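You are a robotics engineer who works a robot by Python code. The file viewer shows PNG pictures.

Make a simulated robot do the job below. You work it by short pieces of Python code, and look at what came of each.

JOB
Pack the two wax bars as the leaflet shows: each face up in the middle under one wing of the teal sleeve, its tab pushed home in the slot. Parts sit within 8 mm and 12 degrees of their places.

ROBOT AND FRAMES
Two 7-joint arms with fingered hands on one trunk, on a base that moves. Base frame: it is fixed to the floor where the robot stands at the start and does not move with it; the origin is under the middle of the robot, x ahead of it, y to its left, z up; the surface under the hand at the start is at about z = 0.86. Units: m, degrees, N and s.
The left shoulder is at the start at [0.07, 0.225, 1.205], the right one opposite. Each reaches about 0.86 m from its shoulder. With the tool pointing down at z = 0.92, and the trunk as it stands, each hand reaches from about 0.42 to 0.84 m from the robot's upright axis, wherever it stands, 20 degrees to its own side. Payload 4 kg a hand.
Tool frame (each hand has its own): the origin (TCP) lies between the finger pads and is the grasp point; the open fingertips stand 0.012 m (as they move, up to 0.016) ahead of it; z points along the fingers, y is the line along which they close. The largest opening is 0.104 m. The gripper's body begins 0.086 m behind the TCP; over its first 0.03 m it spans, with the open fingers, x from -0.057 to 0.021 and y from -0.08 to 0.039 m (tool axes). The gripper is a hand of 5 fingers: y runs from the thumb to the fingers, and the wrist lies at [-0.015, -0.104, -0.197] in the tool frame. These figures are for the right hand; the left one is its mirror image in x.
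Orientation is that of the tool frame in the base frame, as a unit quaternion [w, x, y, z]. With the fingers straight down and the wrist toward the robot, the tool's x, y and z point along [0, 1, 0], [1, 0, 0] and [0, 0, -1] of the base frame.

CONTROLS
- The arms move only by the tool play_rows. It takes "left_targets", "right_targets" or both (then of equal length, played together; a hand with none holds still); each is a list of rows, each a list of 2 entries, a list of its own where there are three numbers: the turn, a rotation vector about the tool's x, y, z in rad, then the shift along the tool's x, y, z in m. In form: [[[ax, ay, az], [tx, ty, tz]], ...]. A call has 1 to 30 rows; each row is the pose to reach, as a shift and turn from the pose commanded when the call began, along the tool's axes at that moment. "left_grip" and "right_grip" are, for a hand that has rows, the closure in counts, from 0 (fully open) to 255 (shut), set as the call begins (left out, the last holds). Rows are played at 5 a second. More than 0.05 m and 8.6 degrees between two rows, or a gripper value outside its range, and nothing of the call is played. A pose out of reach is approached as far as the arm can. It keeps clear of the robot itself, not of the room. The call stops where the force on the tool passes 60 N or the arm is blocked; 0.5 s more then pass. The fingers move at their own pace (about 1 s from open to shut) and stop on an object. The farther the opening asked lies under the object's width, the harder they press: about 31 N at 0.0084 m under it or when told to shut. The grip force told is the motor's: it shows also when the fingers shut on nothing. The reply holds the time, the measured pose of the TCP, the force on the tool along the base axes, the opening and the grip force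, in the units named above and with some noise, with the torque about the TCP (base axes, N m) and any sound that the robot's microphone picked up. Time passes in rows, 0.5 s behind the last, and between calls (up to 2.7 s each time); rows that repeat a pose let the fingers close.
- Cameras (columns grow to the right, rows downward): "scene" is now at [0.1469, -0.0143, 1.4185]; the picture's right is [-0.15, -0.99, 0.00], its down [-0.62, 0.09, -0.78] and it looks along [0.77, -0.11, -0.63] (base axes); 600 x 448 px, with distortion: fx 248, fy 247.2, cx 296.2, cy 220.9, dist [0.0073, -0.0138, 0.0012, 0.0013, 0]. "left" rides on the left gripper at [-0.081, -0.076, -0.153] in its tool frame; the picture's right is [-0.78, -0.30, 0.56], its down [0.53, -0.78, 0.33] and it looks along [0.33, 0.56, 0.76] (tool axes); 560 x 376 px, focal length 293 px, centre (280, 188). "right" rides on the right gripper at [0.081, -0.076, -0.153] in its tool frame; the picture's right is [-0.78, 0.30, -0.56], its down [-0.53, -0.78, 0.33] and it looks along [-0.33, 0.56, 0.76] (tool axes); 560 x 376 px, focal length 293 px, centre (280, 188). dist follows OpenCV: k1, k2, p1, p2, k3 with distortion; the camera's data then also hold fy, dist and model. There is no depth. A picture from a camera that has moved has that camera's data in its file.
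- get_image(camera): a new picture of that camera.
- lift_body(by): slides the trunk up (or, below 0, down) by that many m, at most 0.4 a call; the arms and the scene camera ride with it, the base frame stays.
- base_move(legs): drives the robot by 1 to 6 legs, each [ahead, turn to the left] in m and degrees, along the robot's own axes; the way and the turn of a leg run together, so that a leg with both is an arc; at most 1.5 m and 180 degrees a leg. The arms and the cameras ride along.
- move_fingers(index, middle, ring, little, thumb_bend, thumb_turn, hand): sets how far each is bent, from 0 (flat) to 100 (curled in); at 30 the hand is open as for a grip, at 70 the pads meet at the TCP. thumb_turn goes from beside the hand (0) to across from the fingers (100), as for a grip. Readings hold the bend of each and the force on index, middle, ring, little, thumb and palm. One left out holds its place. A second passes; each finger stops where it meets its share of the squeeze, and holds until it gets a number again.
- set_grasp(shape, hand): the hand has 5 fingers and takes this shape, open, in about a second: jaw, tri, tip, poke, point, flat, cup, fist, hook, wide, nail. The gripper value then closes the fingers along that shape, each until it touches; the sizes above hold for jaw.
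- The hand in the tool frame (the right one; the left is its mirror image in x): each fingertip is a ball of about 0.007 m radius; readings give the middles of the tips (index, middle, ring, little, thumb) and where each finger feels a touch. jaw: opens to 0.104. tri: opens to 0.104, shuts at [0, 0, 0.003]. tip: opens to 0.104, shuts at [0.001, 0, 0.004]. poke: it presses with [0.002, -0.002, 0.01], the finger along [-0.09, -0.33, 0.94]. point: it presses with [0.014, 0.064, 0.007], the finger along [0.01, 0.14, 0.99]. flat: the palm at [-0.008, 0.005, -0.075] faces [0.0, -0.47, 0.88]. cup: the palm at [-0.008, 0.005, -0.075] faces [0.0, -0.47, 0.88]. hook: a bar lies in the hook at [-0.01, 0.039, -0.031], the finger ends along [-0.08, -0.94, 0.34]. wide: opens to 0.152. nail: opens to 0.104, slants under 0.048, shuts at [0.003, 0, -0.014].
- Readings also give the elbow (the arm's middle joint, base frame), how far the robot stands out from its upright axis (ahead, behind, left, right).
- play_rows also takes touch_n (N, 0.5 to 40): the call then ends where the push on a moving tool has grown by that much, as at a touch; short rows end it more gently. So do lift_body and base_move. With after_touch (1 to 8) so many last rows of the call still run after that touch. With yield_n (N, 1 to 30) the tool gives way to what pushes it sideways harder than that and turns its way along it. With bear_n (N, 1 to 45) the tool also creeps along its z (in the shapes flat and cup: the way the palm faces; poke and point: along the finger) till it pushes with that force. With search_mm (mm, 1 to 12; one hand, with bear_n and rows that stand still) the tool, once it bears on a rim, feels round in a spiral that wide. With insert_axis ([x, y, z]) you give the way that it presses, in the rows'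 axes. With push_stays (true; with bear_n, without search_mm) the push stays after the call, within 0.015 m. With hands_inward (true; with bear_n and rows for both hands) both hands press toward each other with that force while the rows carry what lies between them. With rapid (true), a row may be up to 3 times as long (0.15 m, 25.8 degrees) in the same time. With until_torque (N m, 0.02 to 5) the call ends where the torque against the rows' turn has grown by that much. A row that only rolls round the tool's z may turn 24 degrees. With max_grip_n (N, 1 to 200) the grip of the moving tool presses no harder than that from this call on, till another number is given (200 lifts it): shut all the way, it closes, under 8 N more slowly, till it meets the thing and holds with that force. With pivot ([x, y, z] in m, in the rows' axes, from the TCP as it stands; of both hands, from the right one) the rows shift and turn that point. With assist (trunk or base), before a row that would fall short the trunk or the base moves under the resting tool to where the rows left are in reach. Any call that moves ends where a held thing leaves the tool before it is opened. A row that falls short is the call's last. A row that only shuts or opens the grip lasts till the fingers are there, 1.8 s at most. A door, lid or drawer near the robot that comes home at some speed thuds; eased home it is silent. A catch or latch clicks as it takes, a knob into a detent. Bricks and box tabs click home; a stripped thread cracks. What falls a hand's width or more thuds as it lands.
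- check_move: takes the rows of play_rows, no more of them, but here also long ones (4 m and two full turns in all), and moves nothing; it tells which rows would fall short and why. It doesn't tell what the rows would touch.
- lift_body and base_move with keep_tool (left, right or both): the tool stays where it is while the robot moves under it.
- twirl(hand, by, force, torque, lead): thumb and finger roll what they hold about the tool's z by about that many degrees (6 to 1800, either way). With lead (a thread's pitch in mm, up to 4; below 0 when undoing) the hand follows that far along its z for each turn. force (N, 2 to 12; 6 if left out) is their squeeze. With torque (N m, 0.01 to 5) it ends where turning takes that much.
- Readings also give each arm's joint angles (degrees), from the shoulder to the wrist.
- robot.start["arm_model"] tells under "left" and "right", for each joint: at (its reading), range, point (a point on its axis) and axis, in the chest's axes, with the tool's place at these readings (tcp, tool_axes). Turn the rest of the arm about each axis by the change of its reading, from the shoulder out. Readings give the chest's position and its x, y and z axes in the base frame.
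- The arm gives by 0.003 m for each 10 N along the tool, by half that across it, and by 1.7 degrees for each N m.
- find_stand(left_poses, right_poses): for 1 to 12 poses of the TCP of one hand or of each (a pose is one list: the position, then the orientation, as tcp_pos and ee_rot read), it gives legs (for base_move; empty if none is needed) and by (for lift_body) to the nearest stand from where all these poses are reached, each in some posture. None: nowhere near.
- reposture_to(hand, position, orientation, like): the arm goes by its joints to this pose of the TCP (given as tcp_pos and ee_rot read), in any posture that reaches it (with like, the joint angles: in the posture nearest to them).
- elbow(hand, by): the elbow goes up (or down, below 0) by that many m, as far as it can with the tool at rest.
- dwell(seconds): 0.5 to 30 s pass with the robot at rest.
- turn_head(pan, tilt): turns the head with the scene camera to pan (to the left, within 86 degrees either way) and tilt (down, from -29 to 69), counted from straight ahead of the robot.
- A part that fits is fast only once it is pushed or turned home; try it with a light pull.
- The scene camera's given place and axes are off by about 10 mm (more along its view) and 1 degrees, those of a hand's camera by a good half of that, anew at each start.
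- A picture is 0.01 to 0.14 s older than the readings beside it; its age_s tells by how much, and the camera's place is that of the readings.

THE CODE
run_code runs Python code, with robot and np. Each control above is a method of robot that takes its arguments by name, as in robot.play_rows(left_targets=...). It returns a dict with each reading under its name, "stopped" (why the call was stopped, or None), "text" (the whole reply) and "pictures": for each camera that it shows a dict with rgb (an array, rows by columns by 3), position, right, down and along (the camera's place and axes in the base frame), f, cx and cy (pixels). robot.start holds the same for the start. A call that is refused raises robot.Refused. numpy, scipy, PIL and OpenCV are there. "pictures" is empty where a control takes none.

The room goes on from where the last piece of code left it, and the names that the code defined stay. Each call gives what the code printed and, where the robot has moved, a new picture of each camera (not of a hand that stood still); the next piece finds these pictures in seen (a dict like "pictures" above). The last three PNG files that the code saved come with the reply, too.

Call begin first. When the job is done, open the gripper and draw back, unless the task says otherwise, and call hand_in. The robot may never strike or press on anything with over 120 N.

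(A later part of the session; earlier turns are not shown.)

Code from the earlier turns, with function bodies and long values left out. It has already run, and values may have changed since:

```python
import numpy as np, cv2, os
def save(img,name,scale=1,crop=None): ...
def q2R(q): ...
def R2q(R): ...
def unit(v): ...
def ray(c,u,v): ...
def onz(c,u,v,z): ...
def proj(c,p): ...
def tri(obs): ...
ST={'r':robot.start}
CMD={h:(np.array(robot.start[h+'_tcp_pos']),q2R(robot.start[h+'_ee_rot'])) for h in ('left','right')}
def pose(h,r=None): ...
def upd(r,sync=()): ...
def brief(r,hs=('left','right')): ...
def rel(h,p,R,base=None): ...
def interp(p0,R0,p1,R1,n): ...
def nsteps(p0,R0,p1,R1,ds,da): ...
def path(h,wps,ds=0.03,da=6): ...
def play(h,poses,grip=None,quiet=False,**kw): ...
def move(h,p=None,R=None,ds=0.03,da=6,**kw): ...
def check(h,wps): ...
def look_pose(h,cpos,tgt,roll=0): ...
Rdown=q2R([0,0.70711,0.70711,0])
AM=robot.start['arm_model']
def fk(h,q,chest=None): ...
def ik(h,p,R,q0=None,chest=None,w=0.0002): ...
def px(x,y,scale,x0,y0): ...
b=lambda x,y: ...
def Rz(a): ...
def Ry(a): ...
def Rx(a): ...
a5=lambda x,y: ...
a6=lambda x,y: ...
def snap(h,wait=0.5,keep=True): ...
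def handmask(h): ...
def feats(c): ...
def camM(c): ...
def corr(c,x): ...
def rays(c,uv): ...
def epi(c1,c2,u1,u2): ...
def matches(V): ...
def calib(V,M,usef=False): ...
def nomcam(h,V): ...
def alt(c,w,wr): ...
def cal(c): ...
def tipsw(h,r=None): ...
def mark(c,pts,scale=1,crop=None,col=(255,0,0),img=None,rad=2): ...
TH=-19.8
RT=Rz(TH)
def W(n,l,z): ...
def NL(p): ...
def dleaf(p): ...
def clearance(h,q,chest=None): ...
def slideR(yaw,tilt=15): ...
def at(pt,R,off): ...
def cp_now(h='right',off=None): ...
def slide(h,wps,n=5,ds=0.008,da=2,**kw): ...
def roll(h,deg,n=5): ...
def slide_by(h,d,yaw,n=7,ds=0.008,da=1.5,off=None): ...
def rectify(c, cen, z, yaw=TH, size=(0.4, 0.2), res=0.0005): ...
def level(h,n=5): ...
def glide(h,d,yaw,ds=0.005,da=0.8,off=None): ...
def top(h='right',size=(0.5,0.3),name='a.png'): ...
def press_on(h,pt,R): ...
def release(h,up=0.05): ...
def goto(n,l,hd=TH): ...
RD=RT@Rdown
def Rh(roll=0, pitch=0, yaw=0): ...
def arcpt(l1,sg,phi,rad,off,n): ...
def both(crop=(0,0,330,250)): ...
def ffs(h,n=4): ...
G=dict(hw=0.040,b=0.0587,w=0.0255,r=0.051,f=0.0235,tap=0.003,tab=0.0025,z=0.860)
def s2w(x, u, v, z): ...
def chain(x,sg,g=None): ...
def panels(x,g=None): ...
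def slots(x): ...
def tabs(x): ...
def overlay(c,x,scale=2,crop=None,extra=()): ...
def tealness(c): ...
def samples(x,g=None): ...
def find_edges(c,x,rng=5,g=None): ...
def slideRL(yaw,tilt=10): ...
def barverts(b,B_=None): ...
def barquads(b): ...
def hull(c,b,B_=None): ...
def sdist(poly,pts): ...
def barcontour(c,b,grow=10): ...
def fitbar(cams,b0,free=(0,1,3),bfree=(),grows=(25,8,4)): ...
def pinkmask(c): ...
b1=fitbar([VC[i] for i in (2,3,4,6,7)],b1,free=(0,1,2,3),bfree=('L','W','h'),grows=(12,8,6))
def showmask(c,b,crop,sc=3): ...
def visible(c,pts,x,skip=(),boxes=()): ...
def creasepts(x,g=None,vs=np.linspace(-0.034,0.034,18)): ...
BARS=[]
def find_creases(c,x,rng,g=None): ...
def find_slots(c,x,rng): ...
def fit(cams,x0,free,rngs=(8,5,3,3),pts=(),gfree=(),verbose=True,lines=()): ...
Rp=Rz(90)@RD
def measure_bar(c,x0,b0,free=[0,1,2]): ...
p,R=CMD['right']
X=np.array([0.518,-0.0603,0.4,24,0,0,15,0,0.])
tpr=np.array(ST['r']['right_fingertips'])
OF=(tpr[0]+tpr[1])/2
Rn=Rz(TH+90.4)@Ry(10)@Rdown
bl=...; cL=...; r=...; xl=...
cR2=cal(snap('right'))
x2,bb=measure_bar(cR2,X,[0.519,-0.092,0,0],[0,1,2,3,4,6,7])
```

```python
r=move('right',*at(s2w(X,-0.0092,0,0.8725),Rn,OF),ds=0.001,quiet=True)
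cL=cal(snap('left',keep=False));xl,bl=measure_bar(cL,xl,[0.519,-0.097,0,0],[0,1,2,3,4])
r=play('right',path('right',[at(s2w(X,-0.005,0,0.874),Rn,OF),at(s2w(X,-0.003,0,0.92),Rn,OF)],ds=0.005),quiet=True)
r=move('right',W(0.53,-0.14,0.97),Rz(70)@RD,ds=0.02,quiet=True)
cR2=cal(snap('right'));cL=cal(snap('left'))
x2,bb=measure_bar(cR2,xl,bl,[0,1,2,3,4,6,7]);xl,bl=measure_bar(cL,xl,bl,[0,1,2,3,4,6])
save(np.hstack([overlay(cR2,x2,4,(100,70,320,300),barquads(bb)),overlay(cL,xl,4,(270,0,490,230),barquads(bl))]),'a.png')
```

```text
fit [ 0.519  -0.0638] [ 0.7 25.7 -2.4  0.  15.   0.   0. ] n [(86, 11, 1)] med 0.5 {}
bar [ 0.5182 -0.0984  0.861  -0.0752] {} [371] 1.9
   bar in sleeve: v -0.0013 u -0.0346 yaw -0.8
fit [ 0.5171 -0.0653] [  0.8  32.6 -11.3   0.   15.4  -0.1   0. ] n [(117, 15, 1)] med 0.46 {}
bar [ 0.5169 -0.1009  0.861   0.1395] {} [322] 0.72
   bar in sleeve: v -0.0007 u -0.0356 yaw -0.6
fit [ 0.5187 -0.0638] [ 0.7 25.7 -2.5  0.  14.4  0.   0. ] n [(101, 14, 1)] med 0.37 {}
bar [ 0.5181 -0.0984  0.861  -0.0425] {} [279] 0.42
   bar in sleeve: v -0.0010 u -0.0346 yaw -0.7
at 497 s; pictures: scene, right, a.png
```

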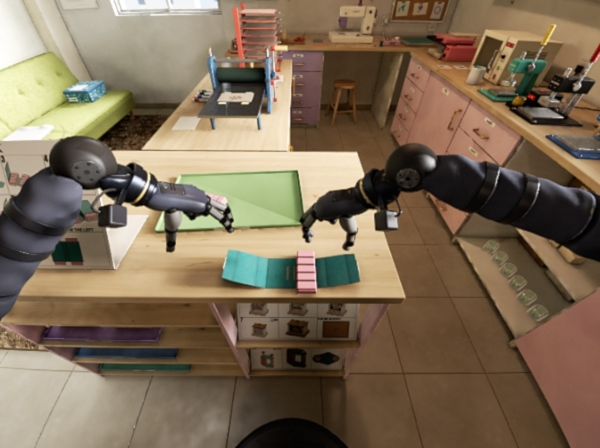

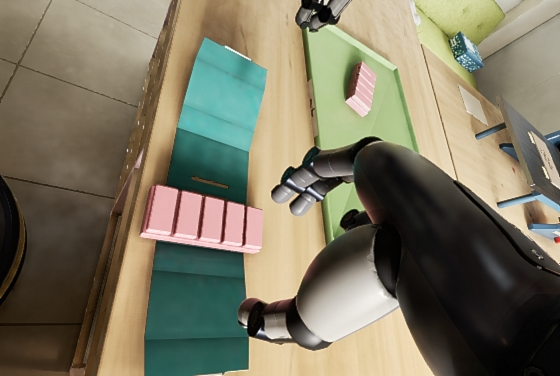

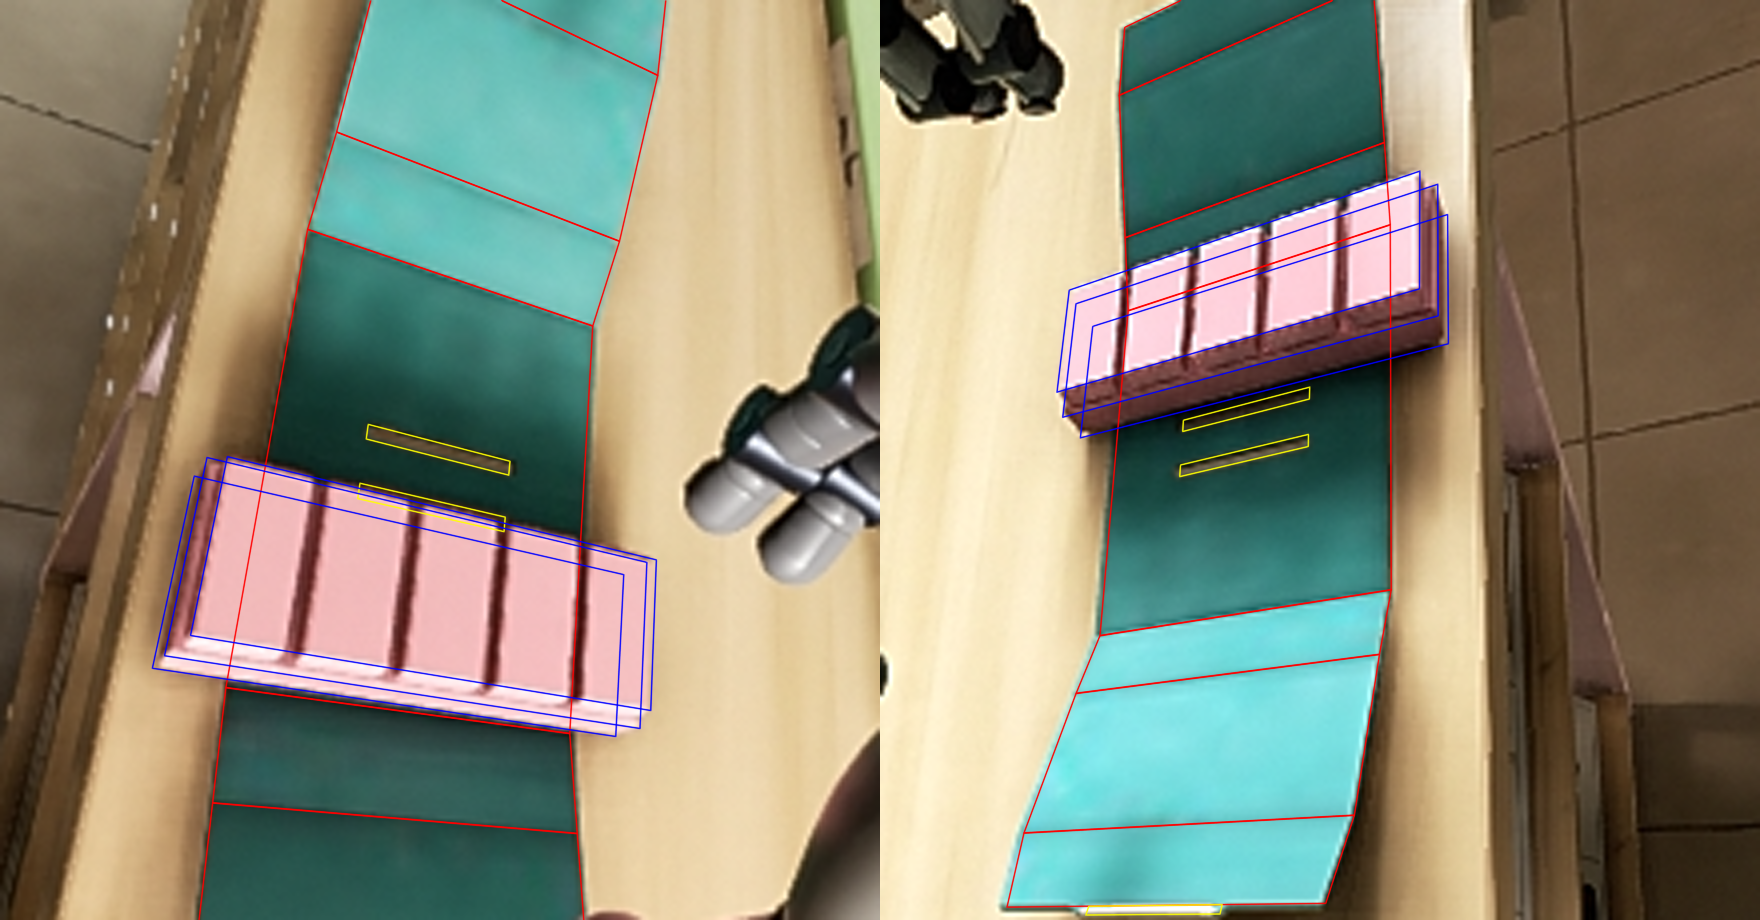

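```python
X=np.array([0.518,-0.0645,0.7,24,0,0,15,0,0.]);BR=np.array([0.5175,-0.0995,0.861,0.1]);BARS[:]=[BR]
r=move('right',W(0.55,-0.24,0.99),Rz(65)@RD,ds=0.02,quiet=True)
Rg1=Rz(b1[3]-90)@RD
print(check('left',[(W(b1[0],b1[1],0.93),Rg1),(W(b1[0],b1[1],0.878),Rg1)]))
r=move('left',W(b1[0]-0.03,b1[1],0.97),Rg1,ds=0.02,da=4,grip=105,max_grip_n=14,quiet=True)
c1=cal(snap('left'));b1=fitbar([c1],[b1[0],b1[1],0.862,b1[3]],grows=(20,12,8,6))
Rg1=Rz(b1[3]-90)@RD
r=move('left',W(b1[0],b1[1],0.925),Rg1,ds=0.012,da=4)
c2=cal(snap('left'));b1=fitbar([c2],b1,grows=(20,12,8,6));print(clearance('left',ST['r']['left_joint angles']),ST['r']['left_fingertips'])
save(np.hstack([showmask(c1,b1,(200,100,460,376)),showmask(c2,b1,(200,100,460,376))]),'a.png')
```

```text
every row is in reach
left fingertips at the last pose, as now bent (base frame): [[0.834, -0.114, 0.878], [0.845, -0.102, 0.876], [0.804, -0.048, 0.935], [0.81, -0.038, 0.941], [0.747, -0.034, 0.878]]
bar [ 0.7738  0.1992  0.862  71.3594] {} [285] 0.48
t 503.6 stopped: None
  left p [0.7947, -0.0762, 0.9293] q [-0.001, 0.901, 0.434, -0.001] F [-0.4, 0.0, -0.5] w 0.0601 g 0.0 ff [0.1, 0.0, 0.0, 0.0, 0.0, 0.0]
bar [ 0.7745  0.2003  0.862  70.9539] {} [504] 1.3
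0.1150980453225325 [[-0.0084, 0.0371, 0.0037], [0.009, 0.0377, 0.0041], [0.0257, -0.006, -0.0543], [0.0364, -0.0085, -0.0615], [0.0006, -0.0374, 0.0032]]
at 504 s; pictures: scene, right, left, a.png
```

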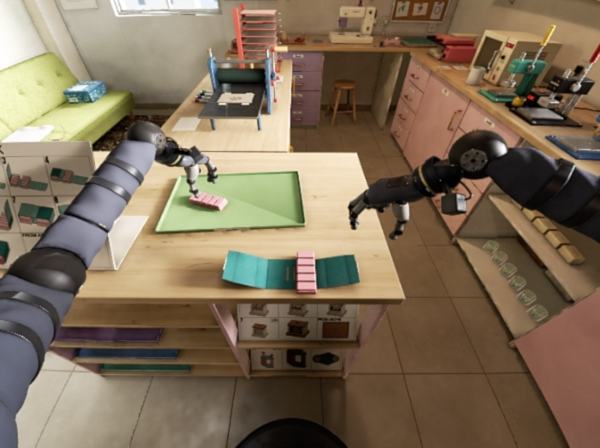

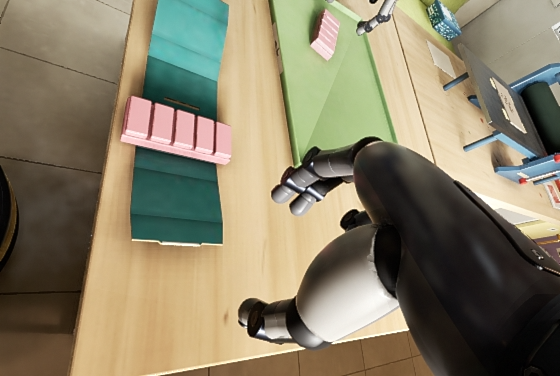

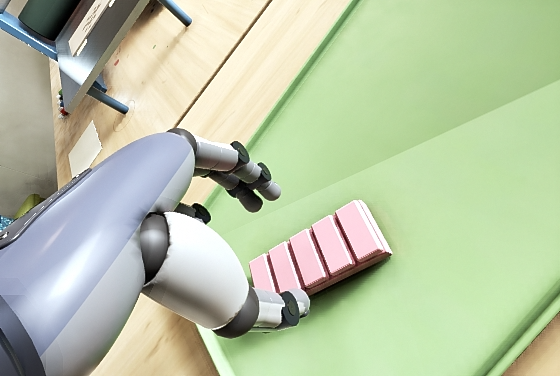

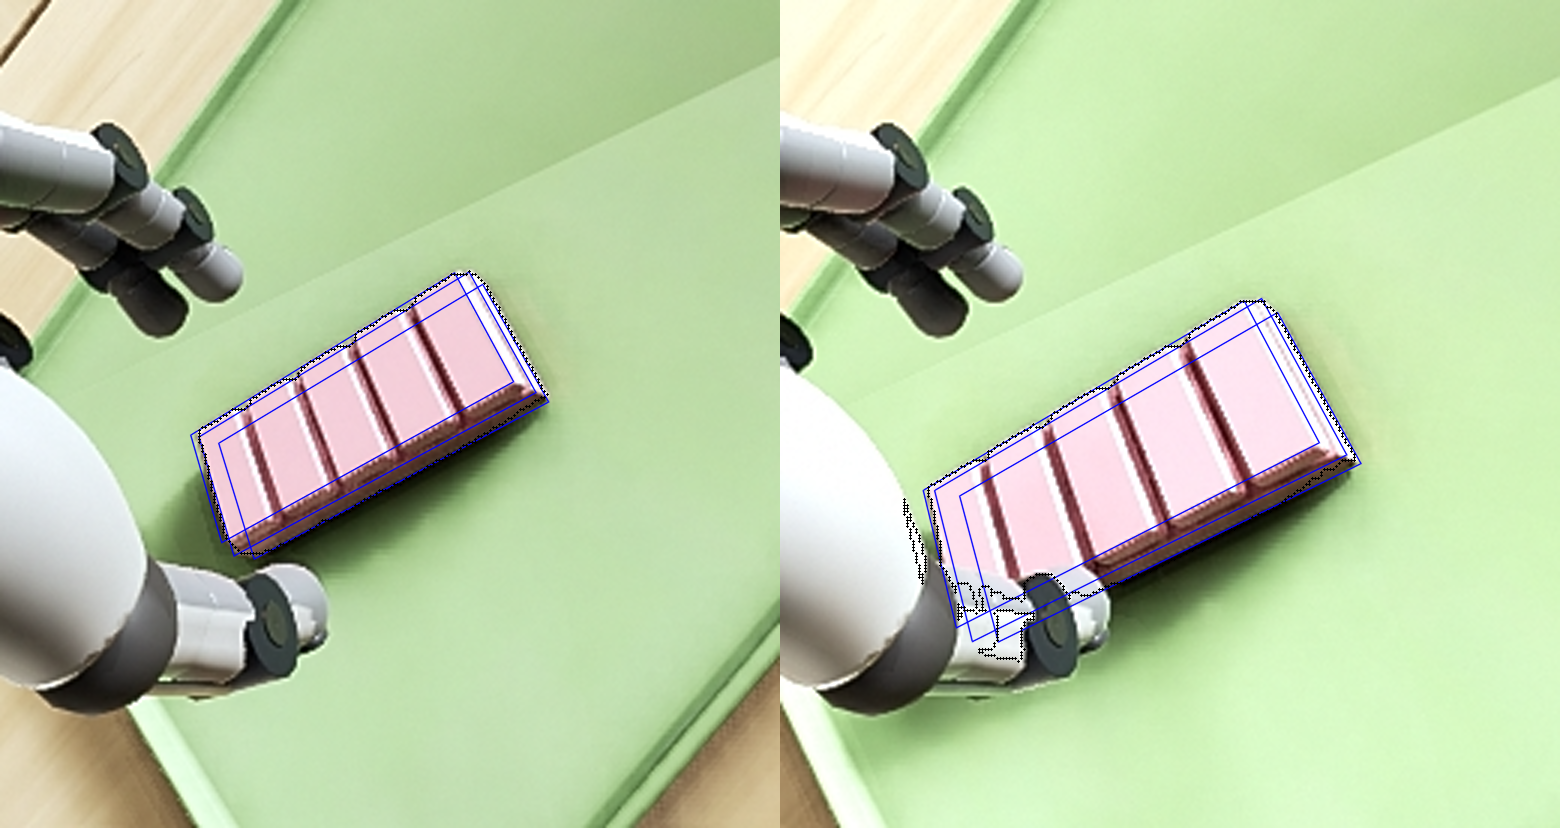

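```python
print(NL(pose('left')[0]),NL(CMD['left'][0]))
Rg1=Rz(b1[3]-90)@RD
r=move('left',W(b1[0],b1[1],0.900),Rg1,ds=0.006,touch_n=3)
c2=cal(snap('left',keep=False));bb=fitbar([c2],b1,grows=(20,12,8,6));print(NL(pose('left')[0]),NL(CMD['left'][0]))
CMD['left']=((pose('left')[0]+CMD['left'][0])/2,CMD['left'][1])
if not r['stopped'] and np.abs(bb-b1)[:2].max()<0.005:
    r=move('left',W(bb[0],bb[1],0.879),Rg1,ds=0.004,touch_n=3)
    c3=cal(snap('left',keep=False));print(NL(pose('left')[0]))
    if not r['stopped']:
        r=play('left',[CMD['left']]*5,grip=255,max_grip_n=14);cg=cal(snap('left',keep=False))
        save(np.hstack([overlay(c3,X,3,(160,130,420,376),barquads(bb)),overlay(cg,X,3,(160,130,420,376),barquads(bb))]),'a.png')
```

```text
[0.7735 0.1978 0.9288] [0.7738 0.1992 0.925 ]
t 505.6 stopped: None
  left p [0.7955, -0.0743, 0.9022] q [0.0, 0.903, 0.43, -0.001] F [-0.4, -0.6, 0.2] w 0.0601 g 0.0 ff [0.1, 0.0, 0.0, 0.0, 0.1, 0.1]
bar [ 0.7734  0.1998  0.862  71.0389] {} [456] 0.88
[0.7737 0.1995 0.9021] [0.7745 0.2003 0.9   ]
t 507.7 stopped: None
  left p [0.796, -0.0735, 0.8792] q [0.0, 0.903, 0.43, -0.001] F [-0.2, -0.1, 0.6] w 0.0601 g 0.0 ff [0.0, 0.0, 0.0, 0.0, 0.1, 0.0]
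[0.7738 0.2004 0.8792]
t 510.2 stopped: None
  left p [0.796, -0.0735, 0.879] q [0.0, 0.903, 0.43, -0.001] F [0.3, 0.5, 0.6] w 0.0388 g 13.8 ff [6.6, 6.0, 0.0, 0.0, 12.8, 0.0]
   >> left_touch: [[-0.0098, 0.0216, 0.0041], [0.0077, 0.0213, 0.0026], -, -, [0.0004, -0.0234, 0.0034]]
at 511 s; pictures: scene, left, a.png
```

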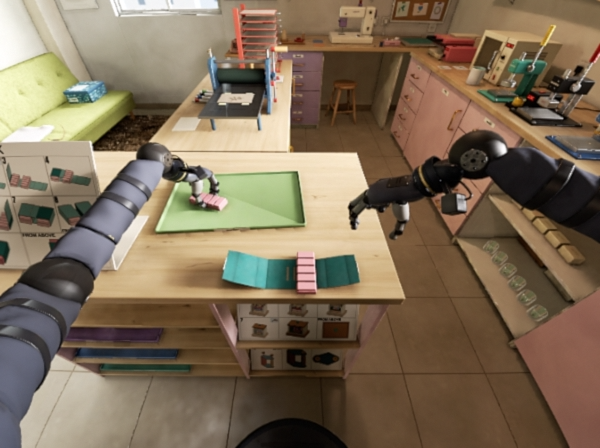

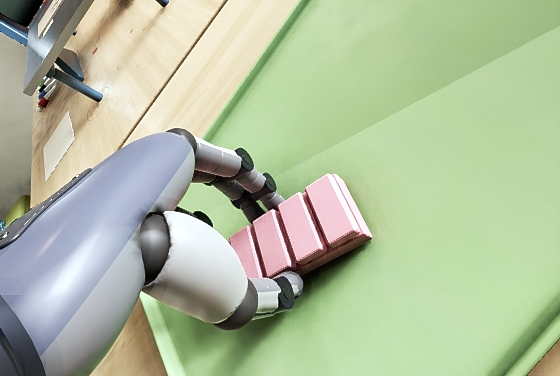

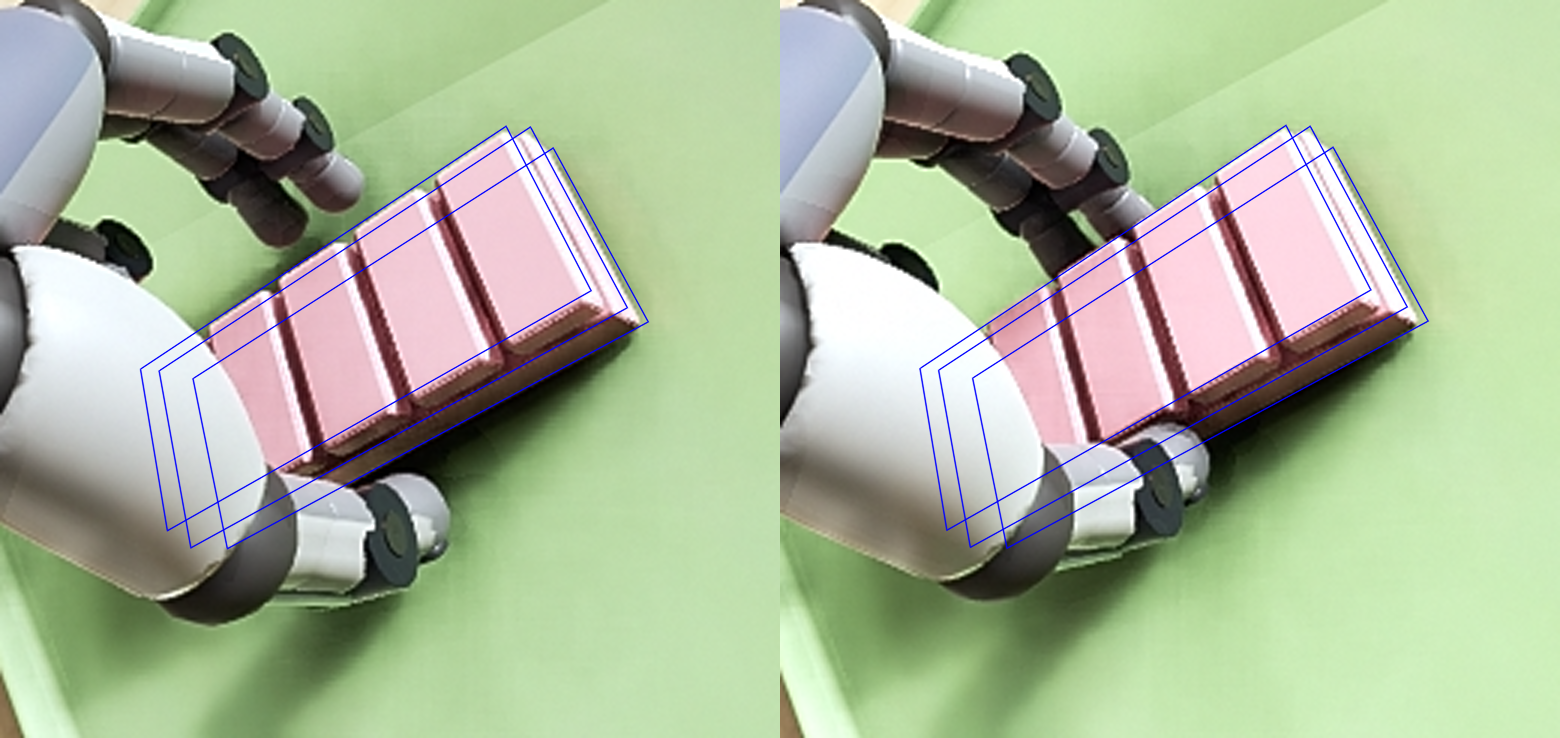

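```python
Rp=Rz(-90+0.7)@RD
r=move('left',W(bb[0],bb[1],0.945),Rg1,ds=0.008,quiet=True)
r=move('left',s2w(X,0.036,0,0.945),Rp,ds=0.015,da=3)
r=move('left',s2w(X,0.035,0,0.905),Rp,ds=0.008,quiet=True)
r=move('left',s2w(X,0.0345,0,0.888),Rp,ds=0.004,touch_n=3)
cL=cal(snap('left'));cR=cal(snap('right'))
xl=fit([cL],X,[0,1,2,3,4,6,7]);xr=fit([cR],X,[0,1,2,3,6,7])
bl=fitbar([cL],[0.518,-0.030,cL['tp'][2]-0.017,0.7],grows=(8,6,5));print(bl[:2]-xl[:2],NL(cL['tp']))
save(np.hstack([overlay(cL,xl,4,(200,100,420,330),barquads(bl)+barquads(BR)),overlay(cR,xr,4,(70,0,290,230),barquads(bl)+barquads(BR))]),'a.png')
```

```text
t 518.2 stopped: None
  left p [0.4773, -0.2029, 0.9468] q [-0.001, 0.986, -0.166, 0.0] F [0.0, -0.4, -0.5] w 0.0387 g 13.8 ff [6.6, 6.7, 0.0, 0.0, 13.2, 0.0]
   >> left_touch: [[-0.0092, 0.0209, 0.0042], [0.0073, 0.0213, 0.0029], -, -, [-0.0002, -0.023, 0.0034]]
t 521.2 stopped: None
  left p [0.4752, -0.2016, 0.8859] q [-0.001, 0.986, -0.166, -0.001] F [0.1, 0.0, -0.7] w 0.038 g 13.9 ff [6.5, 6.3, 0.1, 0.0, 12.9, 0.1]
   >> left_touch: [[-0.009, 0.0207, 0.0035], [0.0095, 0.0203, 0.0041], -, -, [-0.0003, -0.0235, 0.0032]]
fit [ 0.5183 -0.0634] [ 0.7 23.5 -0.9  0.  10.5  4.3  0. ] n [(67, 8, 0)] med 0.13 {}
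fit [ 0.5187 -0.0651] [ -0.1 -14.4   0.    0.   15.1   1.4   0. ] n [(84, 7, 0)] med 0.2 {}
bar [ 0.5155 -0.0295  0.8691 -0.3587] {} [535] 3.42
[-0.0028  0.034 ] [ 0.5154 -0.0286  0.8861]
at 522 s; pictures: scene, left, a.png
```

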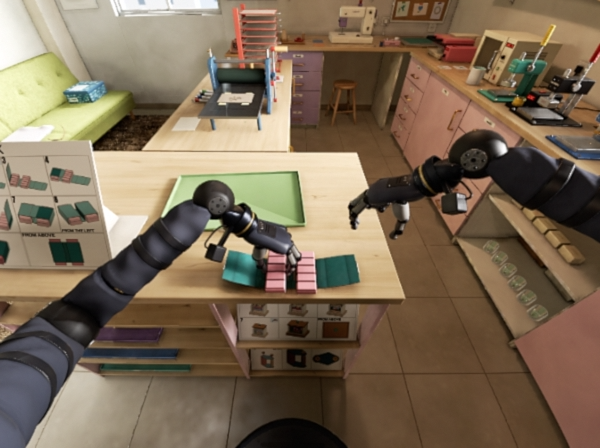

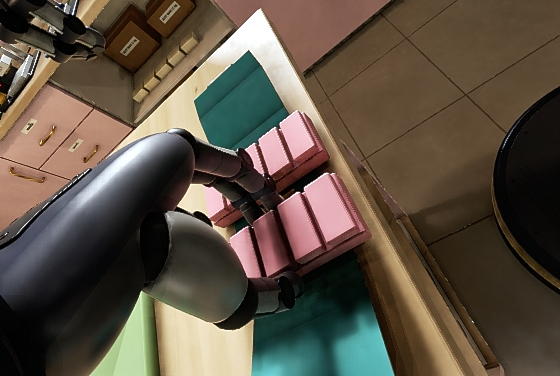

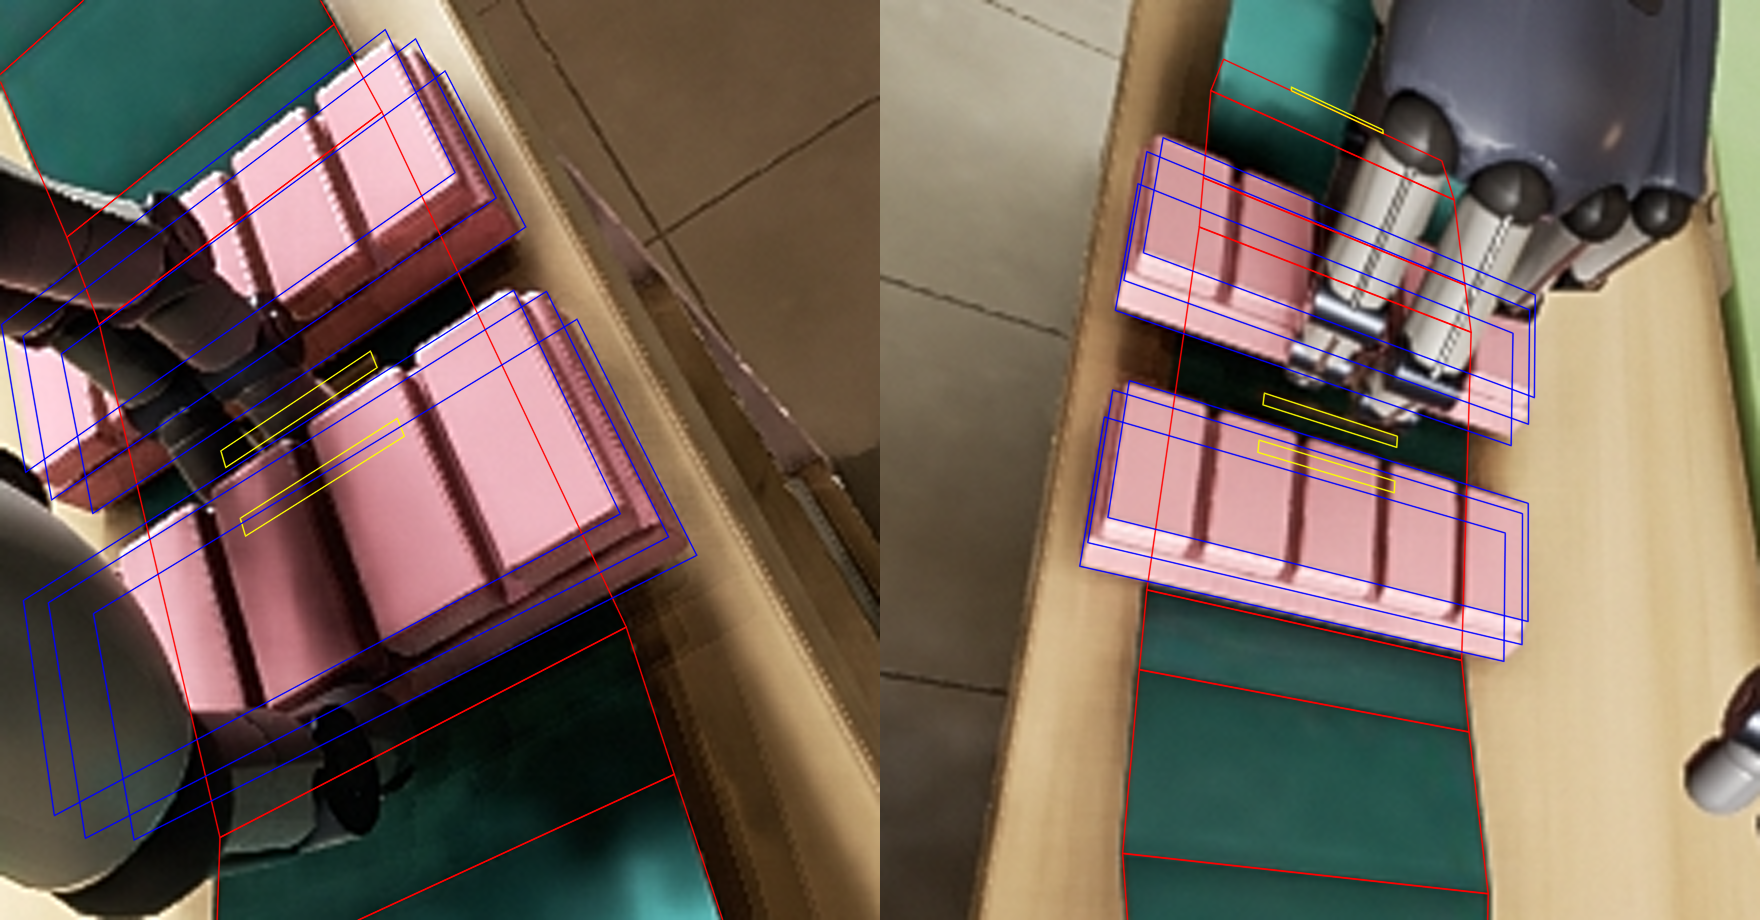

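```python
Rp=Rz(-90+1.3)@RD
r=move('left',s2w(X,0.0355,0.002,0.885),Rp,ds=0.002,quiet=True)
r=move('left',s2w(X,0.0355,0.002,0.872),Rp,ds=0.001,touch_n=1.8)
cL=cal(snap('left'));cR=cal(snap('right'));print(ST['r']['left_mean force'],NL(cL['tp']))
xl,bl=measure_bar(cL,X,[0.518,-0.03,0,0.5],[0,1,2,3,4,6,7]);xr,br=measure_bar(cR,X,[0.518,-0.03,0,0.5],[0,1,2,6,7])
save(np.hstack([overlay(cL,xl,4,(200,100,420,330),barquads(bl)+barquads(BR)),overlay(cR,xr,4,(70,0,290,230),barquads(br)+barquads(BR))]),'a.png')
```

```text
t 525.7 stopped: stopped in row 12 (left hand): the force on the tool changed by as much as was asked; the commanded pose now lies on the row's line, as far along as the tool got
  left p [0.479, -0.2015, 0.8781] q [0.0, 0.987, -0.162, -0.001] F [-0.2, -0.1, 0.9] w 0.0387 g 13.8 ff [6.1, 6.9, 0.0, 0.0, 13.2, 0.0]
   >> left_touch: [[-0.0075, 0.0213, 0.0042], [0.0092, 0.0214, 0.0029], -, -, [-0.0001, -0.0229, 0.0034]]
[0.1, 0.48, 0.49] [ 0.5189 -0.0273  0.8781]
fit [ 0.5196 -0.0634] [ 0.4 23.9 -5.1  0.  16.5 -1.6  0. ] n [(71, 9, 0)] med 0.13 {}
bar [ 0.5193 -0.0286  0.861  -0.4271] {} [506] 3.1
   bar in sleeve: v 0.0000 u 0.0349 yaw -0.8
fit [ 0.5171 -0.0644] [ 0.8 24.   0.   0.  14.4  1.   0. ] n [(70, 7, 0)] med 0.17 {}
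bar [ 0.5165 -0.0307  0.861  -0.4557] {} [509] 4.13
   bar in sleeve: v -0.0001 u 0.0337 yaw -1.2
at 527 s; pictures: scene, left, a.png
```

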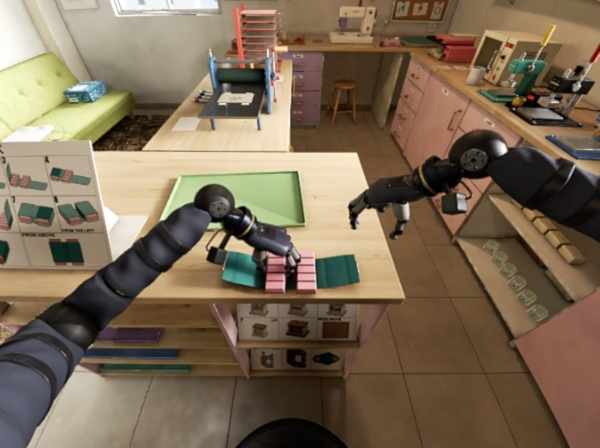

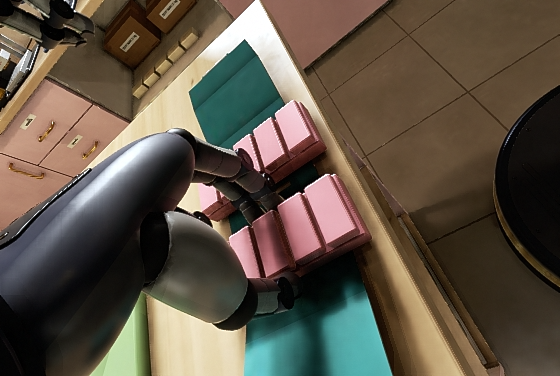

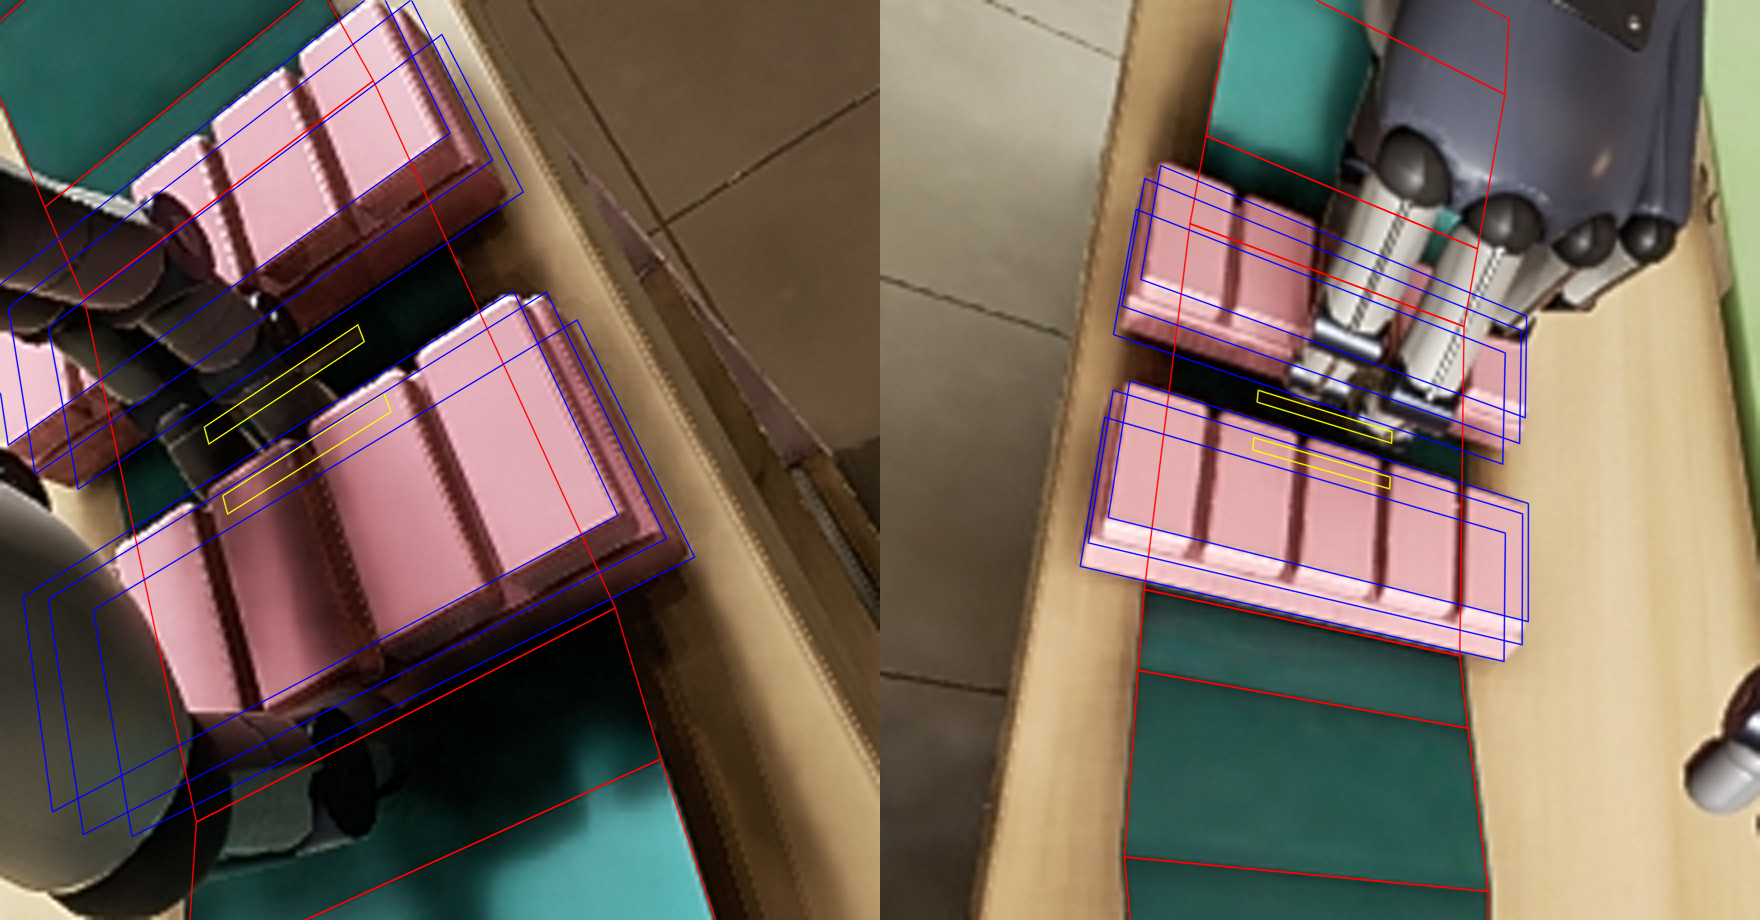

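```python
r=play('left',[CMD['left']]*4,grip=145)
p,R=CMD['left'];r=move('left',p+[0,0,0.05],R,ds=0.005)
r=move('left',W(0.53,0.03,0.97),Rz(-70)@RD,ds=0.02,grip=95,quiet=True)
cL=cal(snap('left'));cR=cal(snap('right'))
BL=np.array([0.517,-0.030,0.861,0]);BARS[:]=[BR,BL]
xl,bl=measure_bar(cL,X,BL,[0,1,2,3,4,6,7]);_,bl2=measure_bar(cL,xl,BR,[0]);xr,br=measure_bar(cR,X,BL,[0,1,2,3,6,7]);_,br2=measure_bar(cR,xr,BR,[0])
save(np.hstack([overlay(cL,xl,4,(250,70,470,300),barquads(bl)+barquads(bl2)),overlay(cR,xr,4,(70,0,290,230),barquads(br)+barquads(br2))]),'a.png')
```

```text
t 528.1 stopped: None
  left p [0.479, -0.2016, 0.8782] q [0.0, 0.987, -0.161, -0.001] F [0.4, -0.7, 0.4] w 0.0442 g 0.0 ff [0.0, 0.3, 0.0, 0.0, 0.7, 0.0]
   >> left_touch: [-, -, -, -, [-0.0031, -0.0319, 0.0101]]
t 530.7 stopped: None
  left p [0.4803, -0.2012, 0.9266] q [0.0, 0.987, -0.162, -0.001] F [-1.0, -0.7, -0.4] w 0.0455 g 0.2 ff [0.1, 0.0, 0.0, 0.0, 0.0, 0.0]
fit [ 0.5188 -0.0631] [ 0.5 21.7 -4.1  0.  19.2 -4.4  0. ] n [(112, 12, 0)] med 0.27 {}
bar [ 0.5186 -0.0271  0.861   0.8222] {} [327] 0.56
   bar in sleeve: v 0.0002 u 0.0360 yaw 0.3
fit [ 0.5188 -0.0631] [ 0.5 21.7 -4.1  0.  19.2 -4.4  0. ] n [(112, 12, 0)] med 0.26 {}
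bar [ 0.5186 -0.0989  0.861  -0.1566] {} [296] 0.58
   bar in sleeve: v -0.0005 u -0.0358 yaw -0.7
fit [ 0.5178 -0.0647] [ 0.3 19.1  0.   0.  15.   1.1  0. ] n [(95, 11, 0)] med 0.13 {}
bar [ 0.5165 -0.0275  0.861   0.3879] {} [297] 0.82
   bar in sleeve: v -0.0011 u 0.0372 yaw 0.1
fit [ 0.5178 -0.0647] [ 0.3 19.1  0.   0.  15.   1.1  0. ] n [(94, 11, 0)] med 0.18 {}
bar [ 0.5167 -0.0993  0.861   0.2822] {} [379] 0.88
   bar in sleeve: v -0.0013 u -0.0346 yaw -0.0
at 533 s; pictures: scene, left, a.png
```

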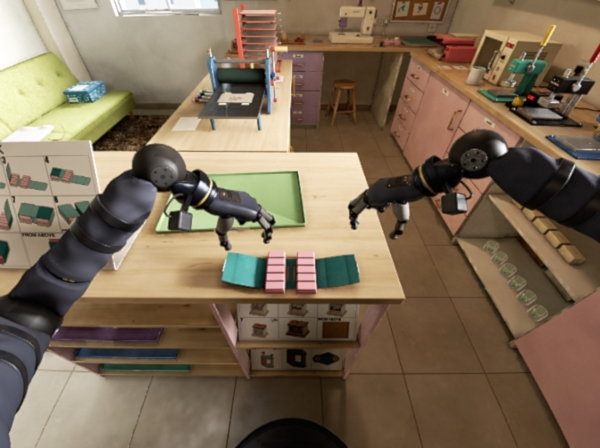

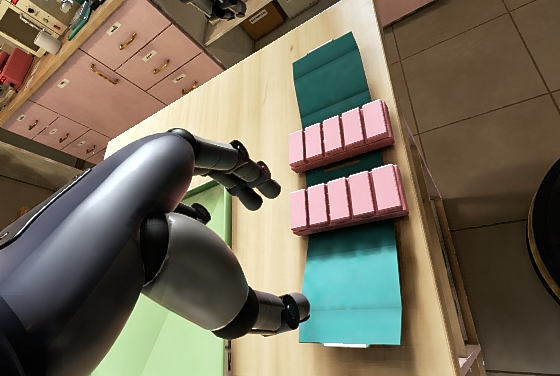

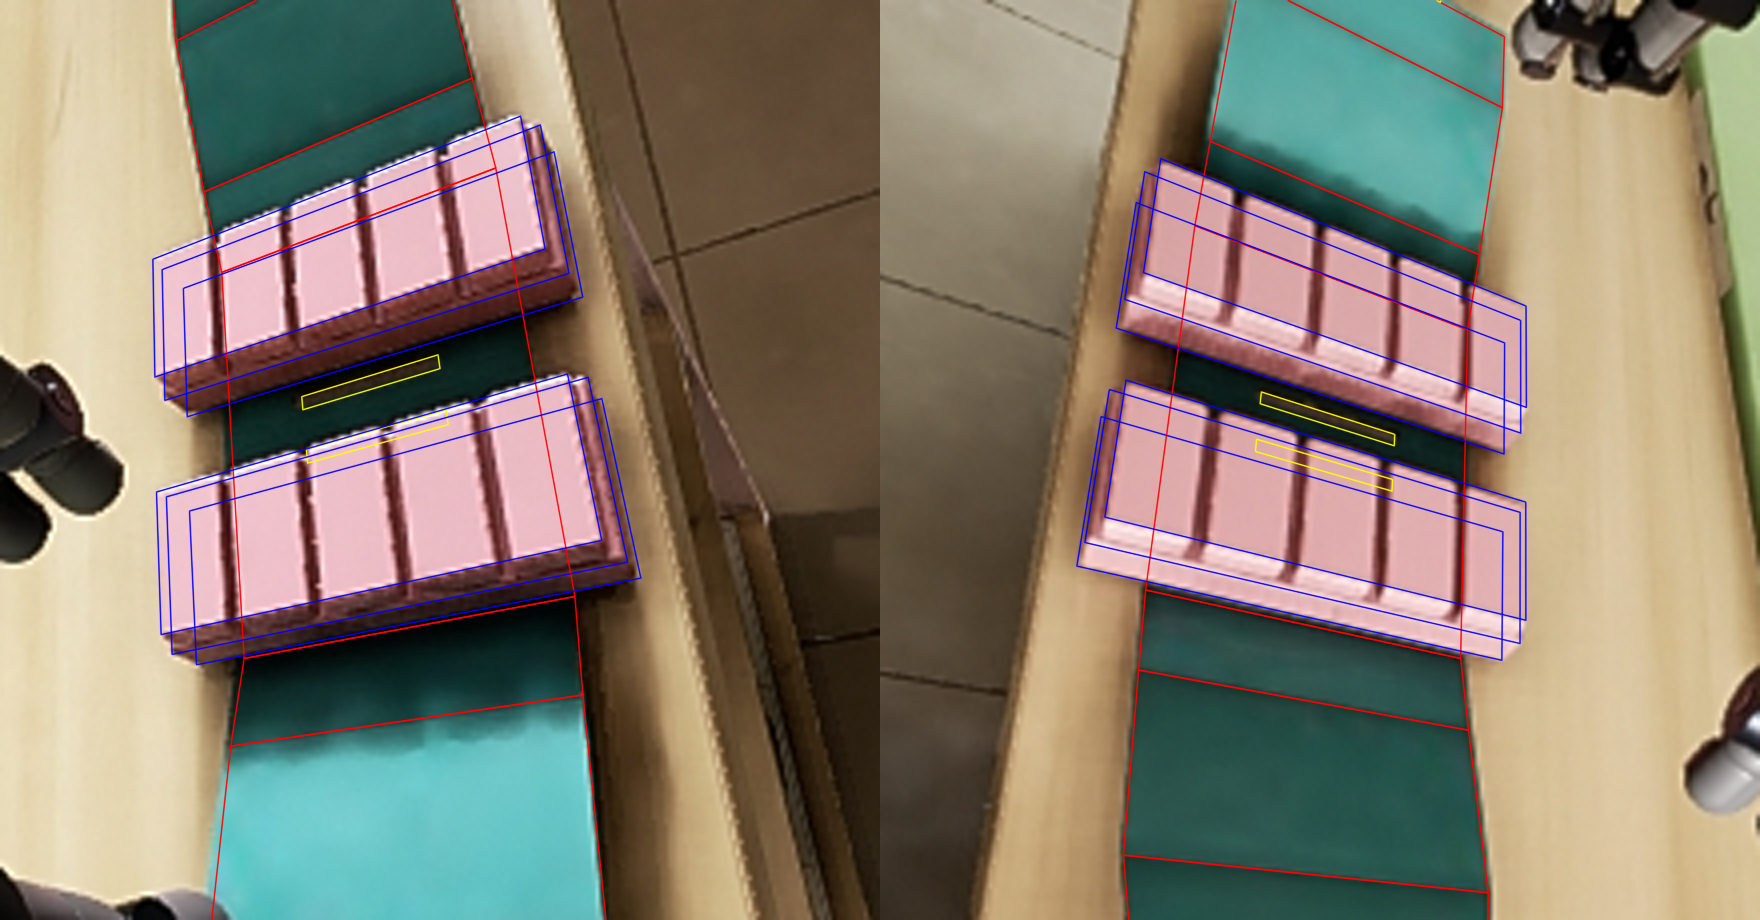

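```python
X=np.array([0.518,-0.0638,0.4,19,0,0,15,0,0.]);BL=np.array([0.5175,-0.0275,0.861,0.5]);BR=np.array([0.5175,-0.099,0.861,0.0]);BARS[:]=[BR,BL]
def sdirs(x):
    Rs_=Rz(TH+x[2]);return Rs_[:,0],Rs_[:,1]
def pinch_pose(x,sg,a,s=0.014,inset=0.012,lead=0.0,back=0.0):
    xx=np.array(x,float);xx[3:6]=a;ch=chain(xx,1);psi=np.radians(sum(a))
    d=np.array([np.cos(psi),np.sin(psi)]);m=np.array([np.sin(psi),-np.cos(psi)])
    c2=ch[2]+s*d+0.0008*m
    p=s2w(x,sg*c2[0],-G['hw']+inset-0.004-back,G['z']+c2[1])
    ev,eu=sdirs(x);ps=psi+np.radians(lead)
    y=sg*np.sin(ps)*eu-np.cos(ps)*np.array([0,0,1.])
    return p,np.stack([np.cross(y,ev),y,ev],1)
KEYS=[(68,3,0),(70,20,15),(68,35,45),(64,52,85),(58,72,112)]
def keypath(keys,step=5):
    out=[np.array(keys[0],float)]
    for a,b in zip(keys[:-1],keys[1:]):
        a=np.array(a,float);b=np.array(b,float);n=max(1,int(np.ceil(max(abs((b-a).sum()),np.abs(b-a).max())/step)))
        out+=[a+(b-a)*k/n for k in range(1,n+1)]
    return out
for nr in (-0.08,-0.18):
  for zc in (1.05,1.2):
    for seed in ([0,10,0,95,0,40,0],[0,10,0,95,130,-40,-130],[0,10,0,95,-130,-40,130]):
        ch=(W(nr,-0.065,zc),RT);q=np.array(seed,float);Q=[];E=0
        for a in keypath(KEYS,12):
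            p,R=pinch_pose(X,1,a,lead=a[2]/11);q,e1,e2,pts=ik('left',p,R,q,ch);Q.append(q);E=max(E,e1+e2/500)
        Q=np.array(Q);print(nr,zc,round(E,3),np.round(Q[0]),np.round(Q[len(Q)//2]),np.round(Q[-1]))
```

```text
-0.08 1.05 0.0 [ 14. -22. -31. 112. 103.  79. -35.] [ 17.   8. -47. 106.  80.  58. -74.] [  43.   40.  -68.  121.  137.   36. -165.]
-0.08 1.05 0.0 [ 14. -22. -31. 112. 104.  79. -35.] [ 17.   8. -47. 106.  80.  58. -74.] [  43.   40.  -68.  121.  137.   36. -165.]
-0.08 1.05 0.0 [ 14. -22. -31. 112. -77. -79. 145.] [  17.    8.  -47.  106. -100.  -58.  106.] [ 43.  40. -68. 121. -43. -36.  15.]
-0.08 1.2 0.0 [ -1. -22. -24.  99.  92.  61. -10.] [  6.  -0. -38.  81.  50.  61. -41.] [  5.  18. -34. 101.  26.   6. -85.]
-0.08 1.2 0.0 [ -1. -22. -24.  99.  92.  61. -10.] [  6.  -0. -38.  81.  50.  61. -41.] [  5.  18. -34. 101.  26.   6. -85.]
-0.08 1.2 0.0 [ -1. -22. -24.  99. -88. -61. 170.] [   6.   -0.  -38.   81. -130.  -61.  139.] [   5.   18.  -34.  101. -154.   -6.   95.]
-0.18 1.05 0.0 [ 29. -22. -22.  92. 109.  74. -29.] [ 31.   5. -45.  86.  82.  56. -64.] [  53.   35.  -70.  101.  132.   26. -150.]
-0.18 1.05 0.0 [ 29. -22. -22.  92. 109.  74. -29.] [ 31.   5. -45.  86.  82.  56. -64.] [  53.   35.  -70.  101.  132.   26. -150.]
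-0.18 1.05 0.0 [ 29. -22. -22.  92. -71. -74. 151.] [ 31.   5. -45.  86. -98. -56. 116.] [ 53.  35. -70. 101. -48. -26.  30.]
-0.18 1.2 0.0 [ 18. -22. -17.  79.  96.  60.  -6.] [ 24.  -3. -39.  60.  55.  63. -34.] [ 24.  18. -42.  82.  34.  12. -81.]
-0.18 1.2 0.0 [ 18. -22. -17.  79.  96.  60.  -6.] [ 24.  -3. -39.  60.  55.  63. -34.] [ 24.  18. -42.  82.  34.  12. -81.]
-0.18 1.2 0.004 [ 18. -22. -17.  80. -82. -60. 171.] [  24.   -3.  -39.   60. -124.  -64.  146.] [  24.   18.  -43.   82. -146.  -12.   98.]
at 533 s; pictures: none, as the robot has not moved
```

```python
rgL=np.array(AM['left']['range'])
def holder_pose(h,x,u,z,yaw,tips):
    cp=(tips[0]+tips[2])/2;R=Ry(-10)@Rdown;d=R@(tips[0]-tips[2])*(1 if h=='right' else -1);R=Rx(-np.degrees(np.arctan2(d[2],d[1])))@R
    return at(s2w(x,u,0,z),Rz(TH+x[2]+yaw)@R,cp)
TPR=np.array([[0.009,0.0834,-0.0112],[-0.0104,0.1073,-0.0198],[-0.0303,0.0842,-0.0118],[-0.0513,0.0691,-0.0295],[0.0398,0.0561,-0.0471]])
for nr,lr,hd in ((-0.12,-0.16,0),(-0.12,-0.24,0),(-0.16,-0.22,0),(-0.12,-0.15,-12)):
  for zc in (1.1,1.2):
    for seed in ([0,10,0,95,0,40,0],):
        ch=(W(nr,lr,zc),Rz(hd)@RT);q=np.array(seed,float);Q=[];E=0
        for a in keypath(KEYS,12):
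            p,R=pinch_pose(X,1,a,lead=a[2]/11);q,e1,e2,pts=ik('left',p,R,q,ch);Q.append(q);E=max(E,e1+e2/500)
        Q=np.array(Q);print(nr,lr,hd,zc,round(E,3),np.round(Q[0]),np.round(Q[len(Q)//2]),np.round(Q[-1]))
    q,e1,e2,pts=ik('right',*holder_pose('right',X,-0.04,0.888,70,TPR),[45,40,-60,100,60,-55,10],ch);print('     holder',np.round(q),round(e1,4))
```

```text
-0.12 -0.16 0 1.1 0.0 [ 10. -22. -11. 112. 112.  58. -38.] [ 10.  11. -29. 100.  68.  45. -52.] [ 13.  32. -27. 111.  46.  -5. -86.]
     holder [ 61.  24. -54.  81.  81. -65. -28.] 0.0
-0.12 -0.16 0 1.2 0.0 [  3. -22.  -7. 102. 102.  47. -20.] [  7.   6. -27.  82.  48.  53. -30.] [ 11.  32. -34.  96.  20.  13. -63.]
     holder [ 52.  23. -55.  75.  80. -57. -37.] 0.0
-0.12 -0.24 0 1.1 0.0 [ 12. -10.  -6. 117. 127.  61. -43.] [  9.  23. -26. 103.  74.  45. -46.] [ 16.  51. -33. 109.  49.   9. -74.]
     holder [ 63.  14. -58.  76.  76. -62. -22.] 0.0
-0.12 -0.24 0 1.2 0.0 [  4. -11.  -2. 106. 117.  46. -27.] [  6.  17. -25.  85.  54.  53. -25.] [ 11.  43. -35.  94.  23.  22. -57.]
     holder [ 55.  13. -60.  69.  74. -54. -31.] 0.0
-0.16 -0.22 0 1.1 0.0 [ 17. -16.  -2. 108. 122.  55. -42.] [ 15.  16. -25.  95.  70.  43. -44.] [ 24.  46. -38. 102.  43.   8. -69.]
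     holder [ 65.  12. -54.  65.  79. -64. -32.] 0.0
-0.16 -0.22 0 1.2 0.0 [ 10. -19.   3.  97. 110.  40. -27.] [ 12.  11. -24.  77.  49.  51. -23.] [ 18.  38. -37.  87.  18.  20. -52.]
     holder [ 58.   9. -55.  57.  78. -56. -42.] 0.0
-0.12 -0.15 -12 1.1 0.0 [  7. -21.  -1. 121. 112.  58. -41.] [ -1.  12. -16. 109.  66.  44. -53.] [ -5.  33.  -7. 119.  45.  -6. -87.]
     holder [ 65.   7. -55.  66.  81. -67. -38.] 0.0
-0.12 -0.15 -12 1.2 0.0 [ -1. -22.   4. 110. 103.  46. -22.] [ -2.   8. -14.  91.  46.  52. -31.] [ -6.  33. -16. 104.  18.  13. -64.]
     holder [ 57.   5. -56.  58.  80. -60. -48.] 0.0
at 533 s; pictures: none, as the robot has not moved
```

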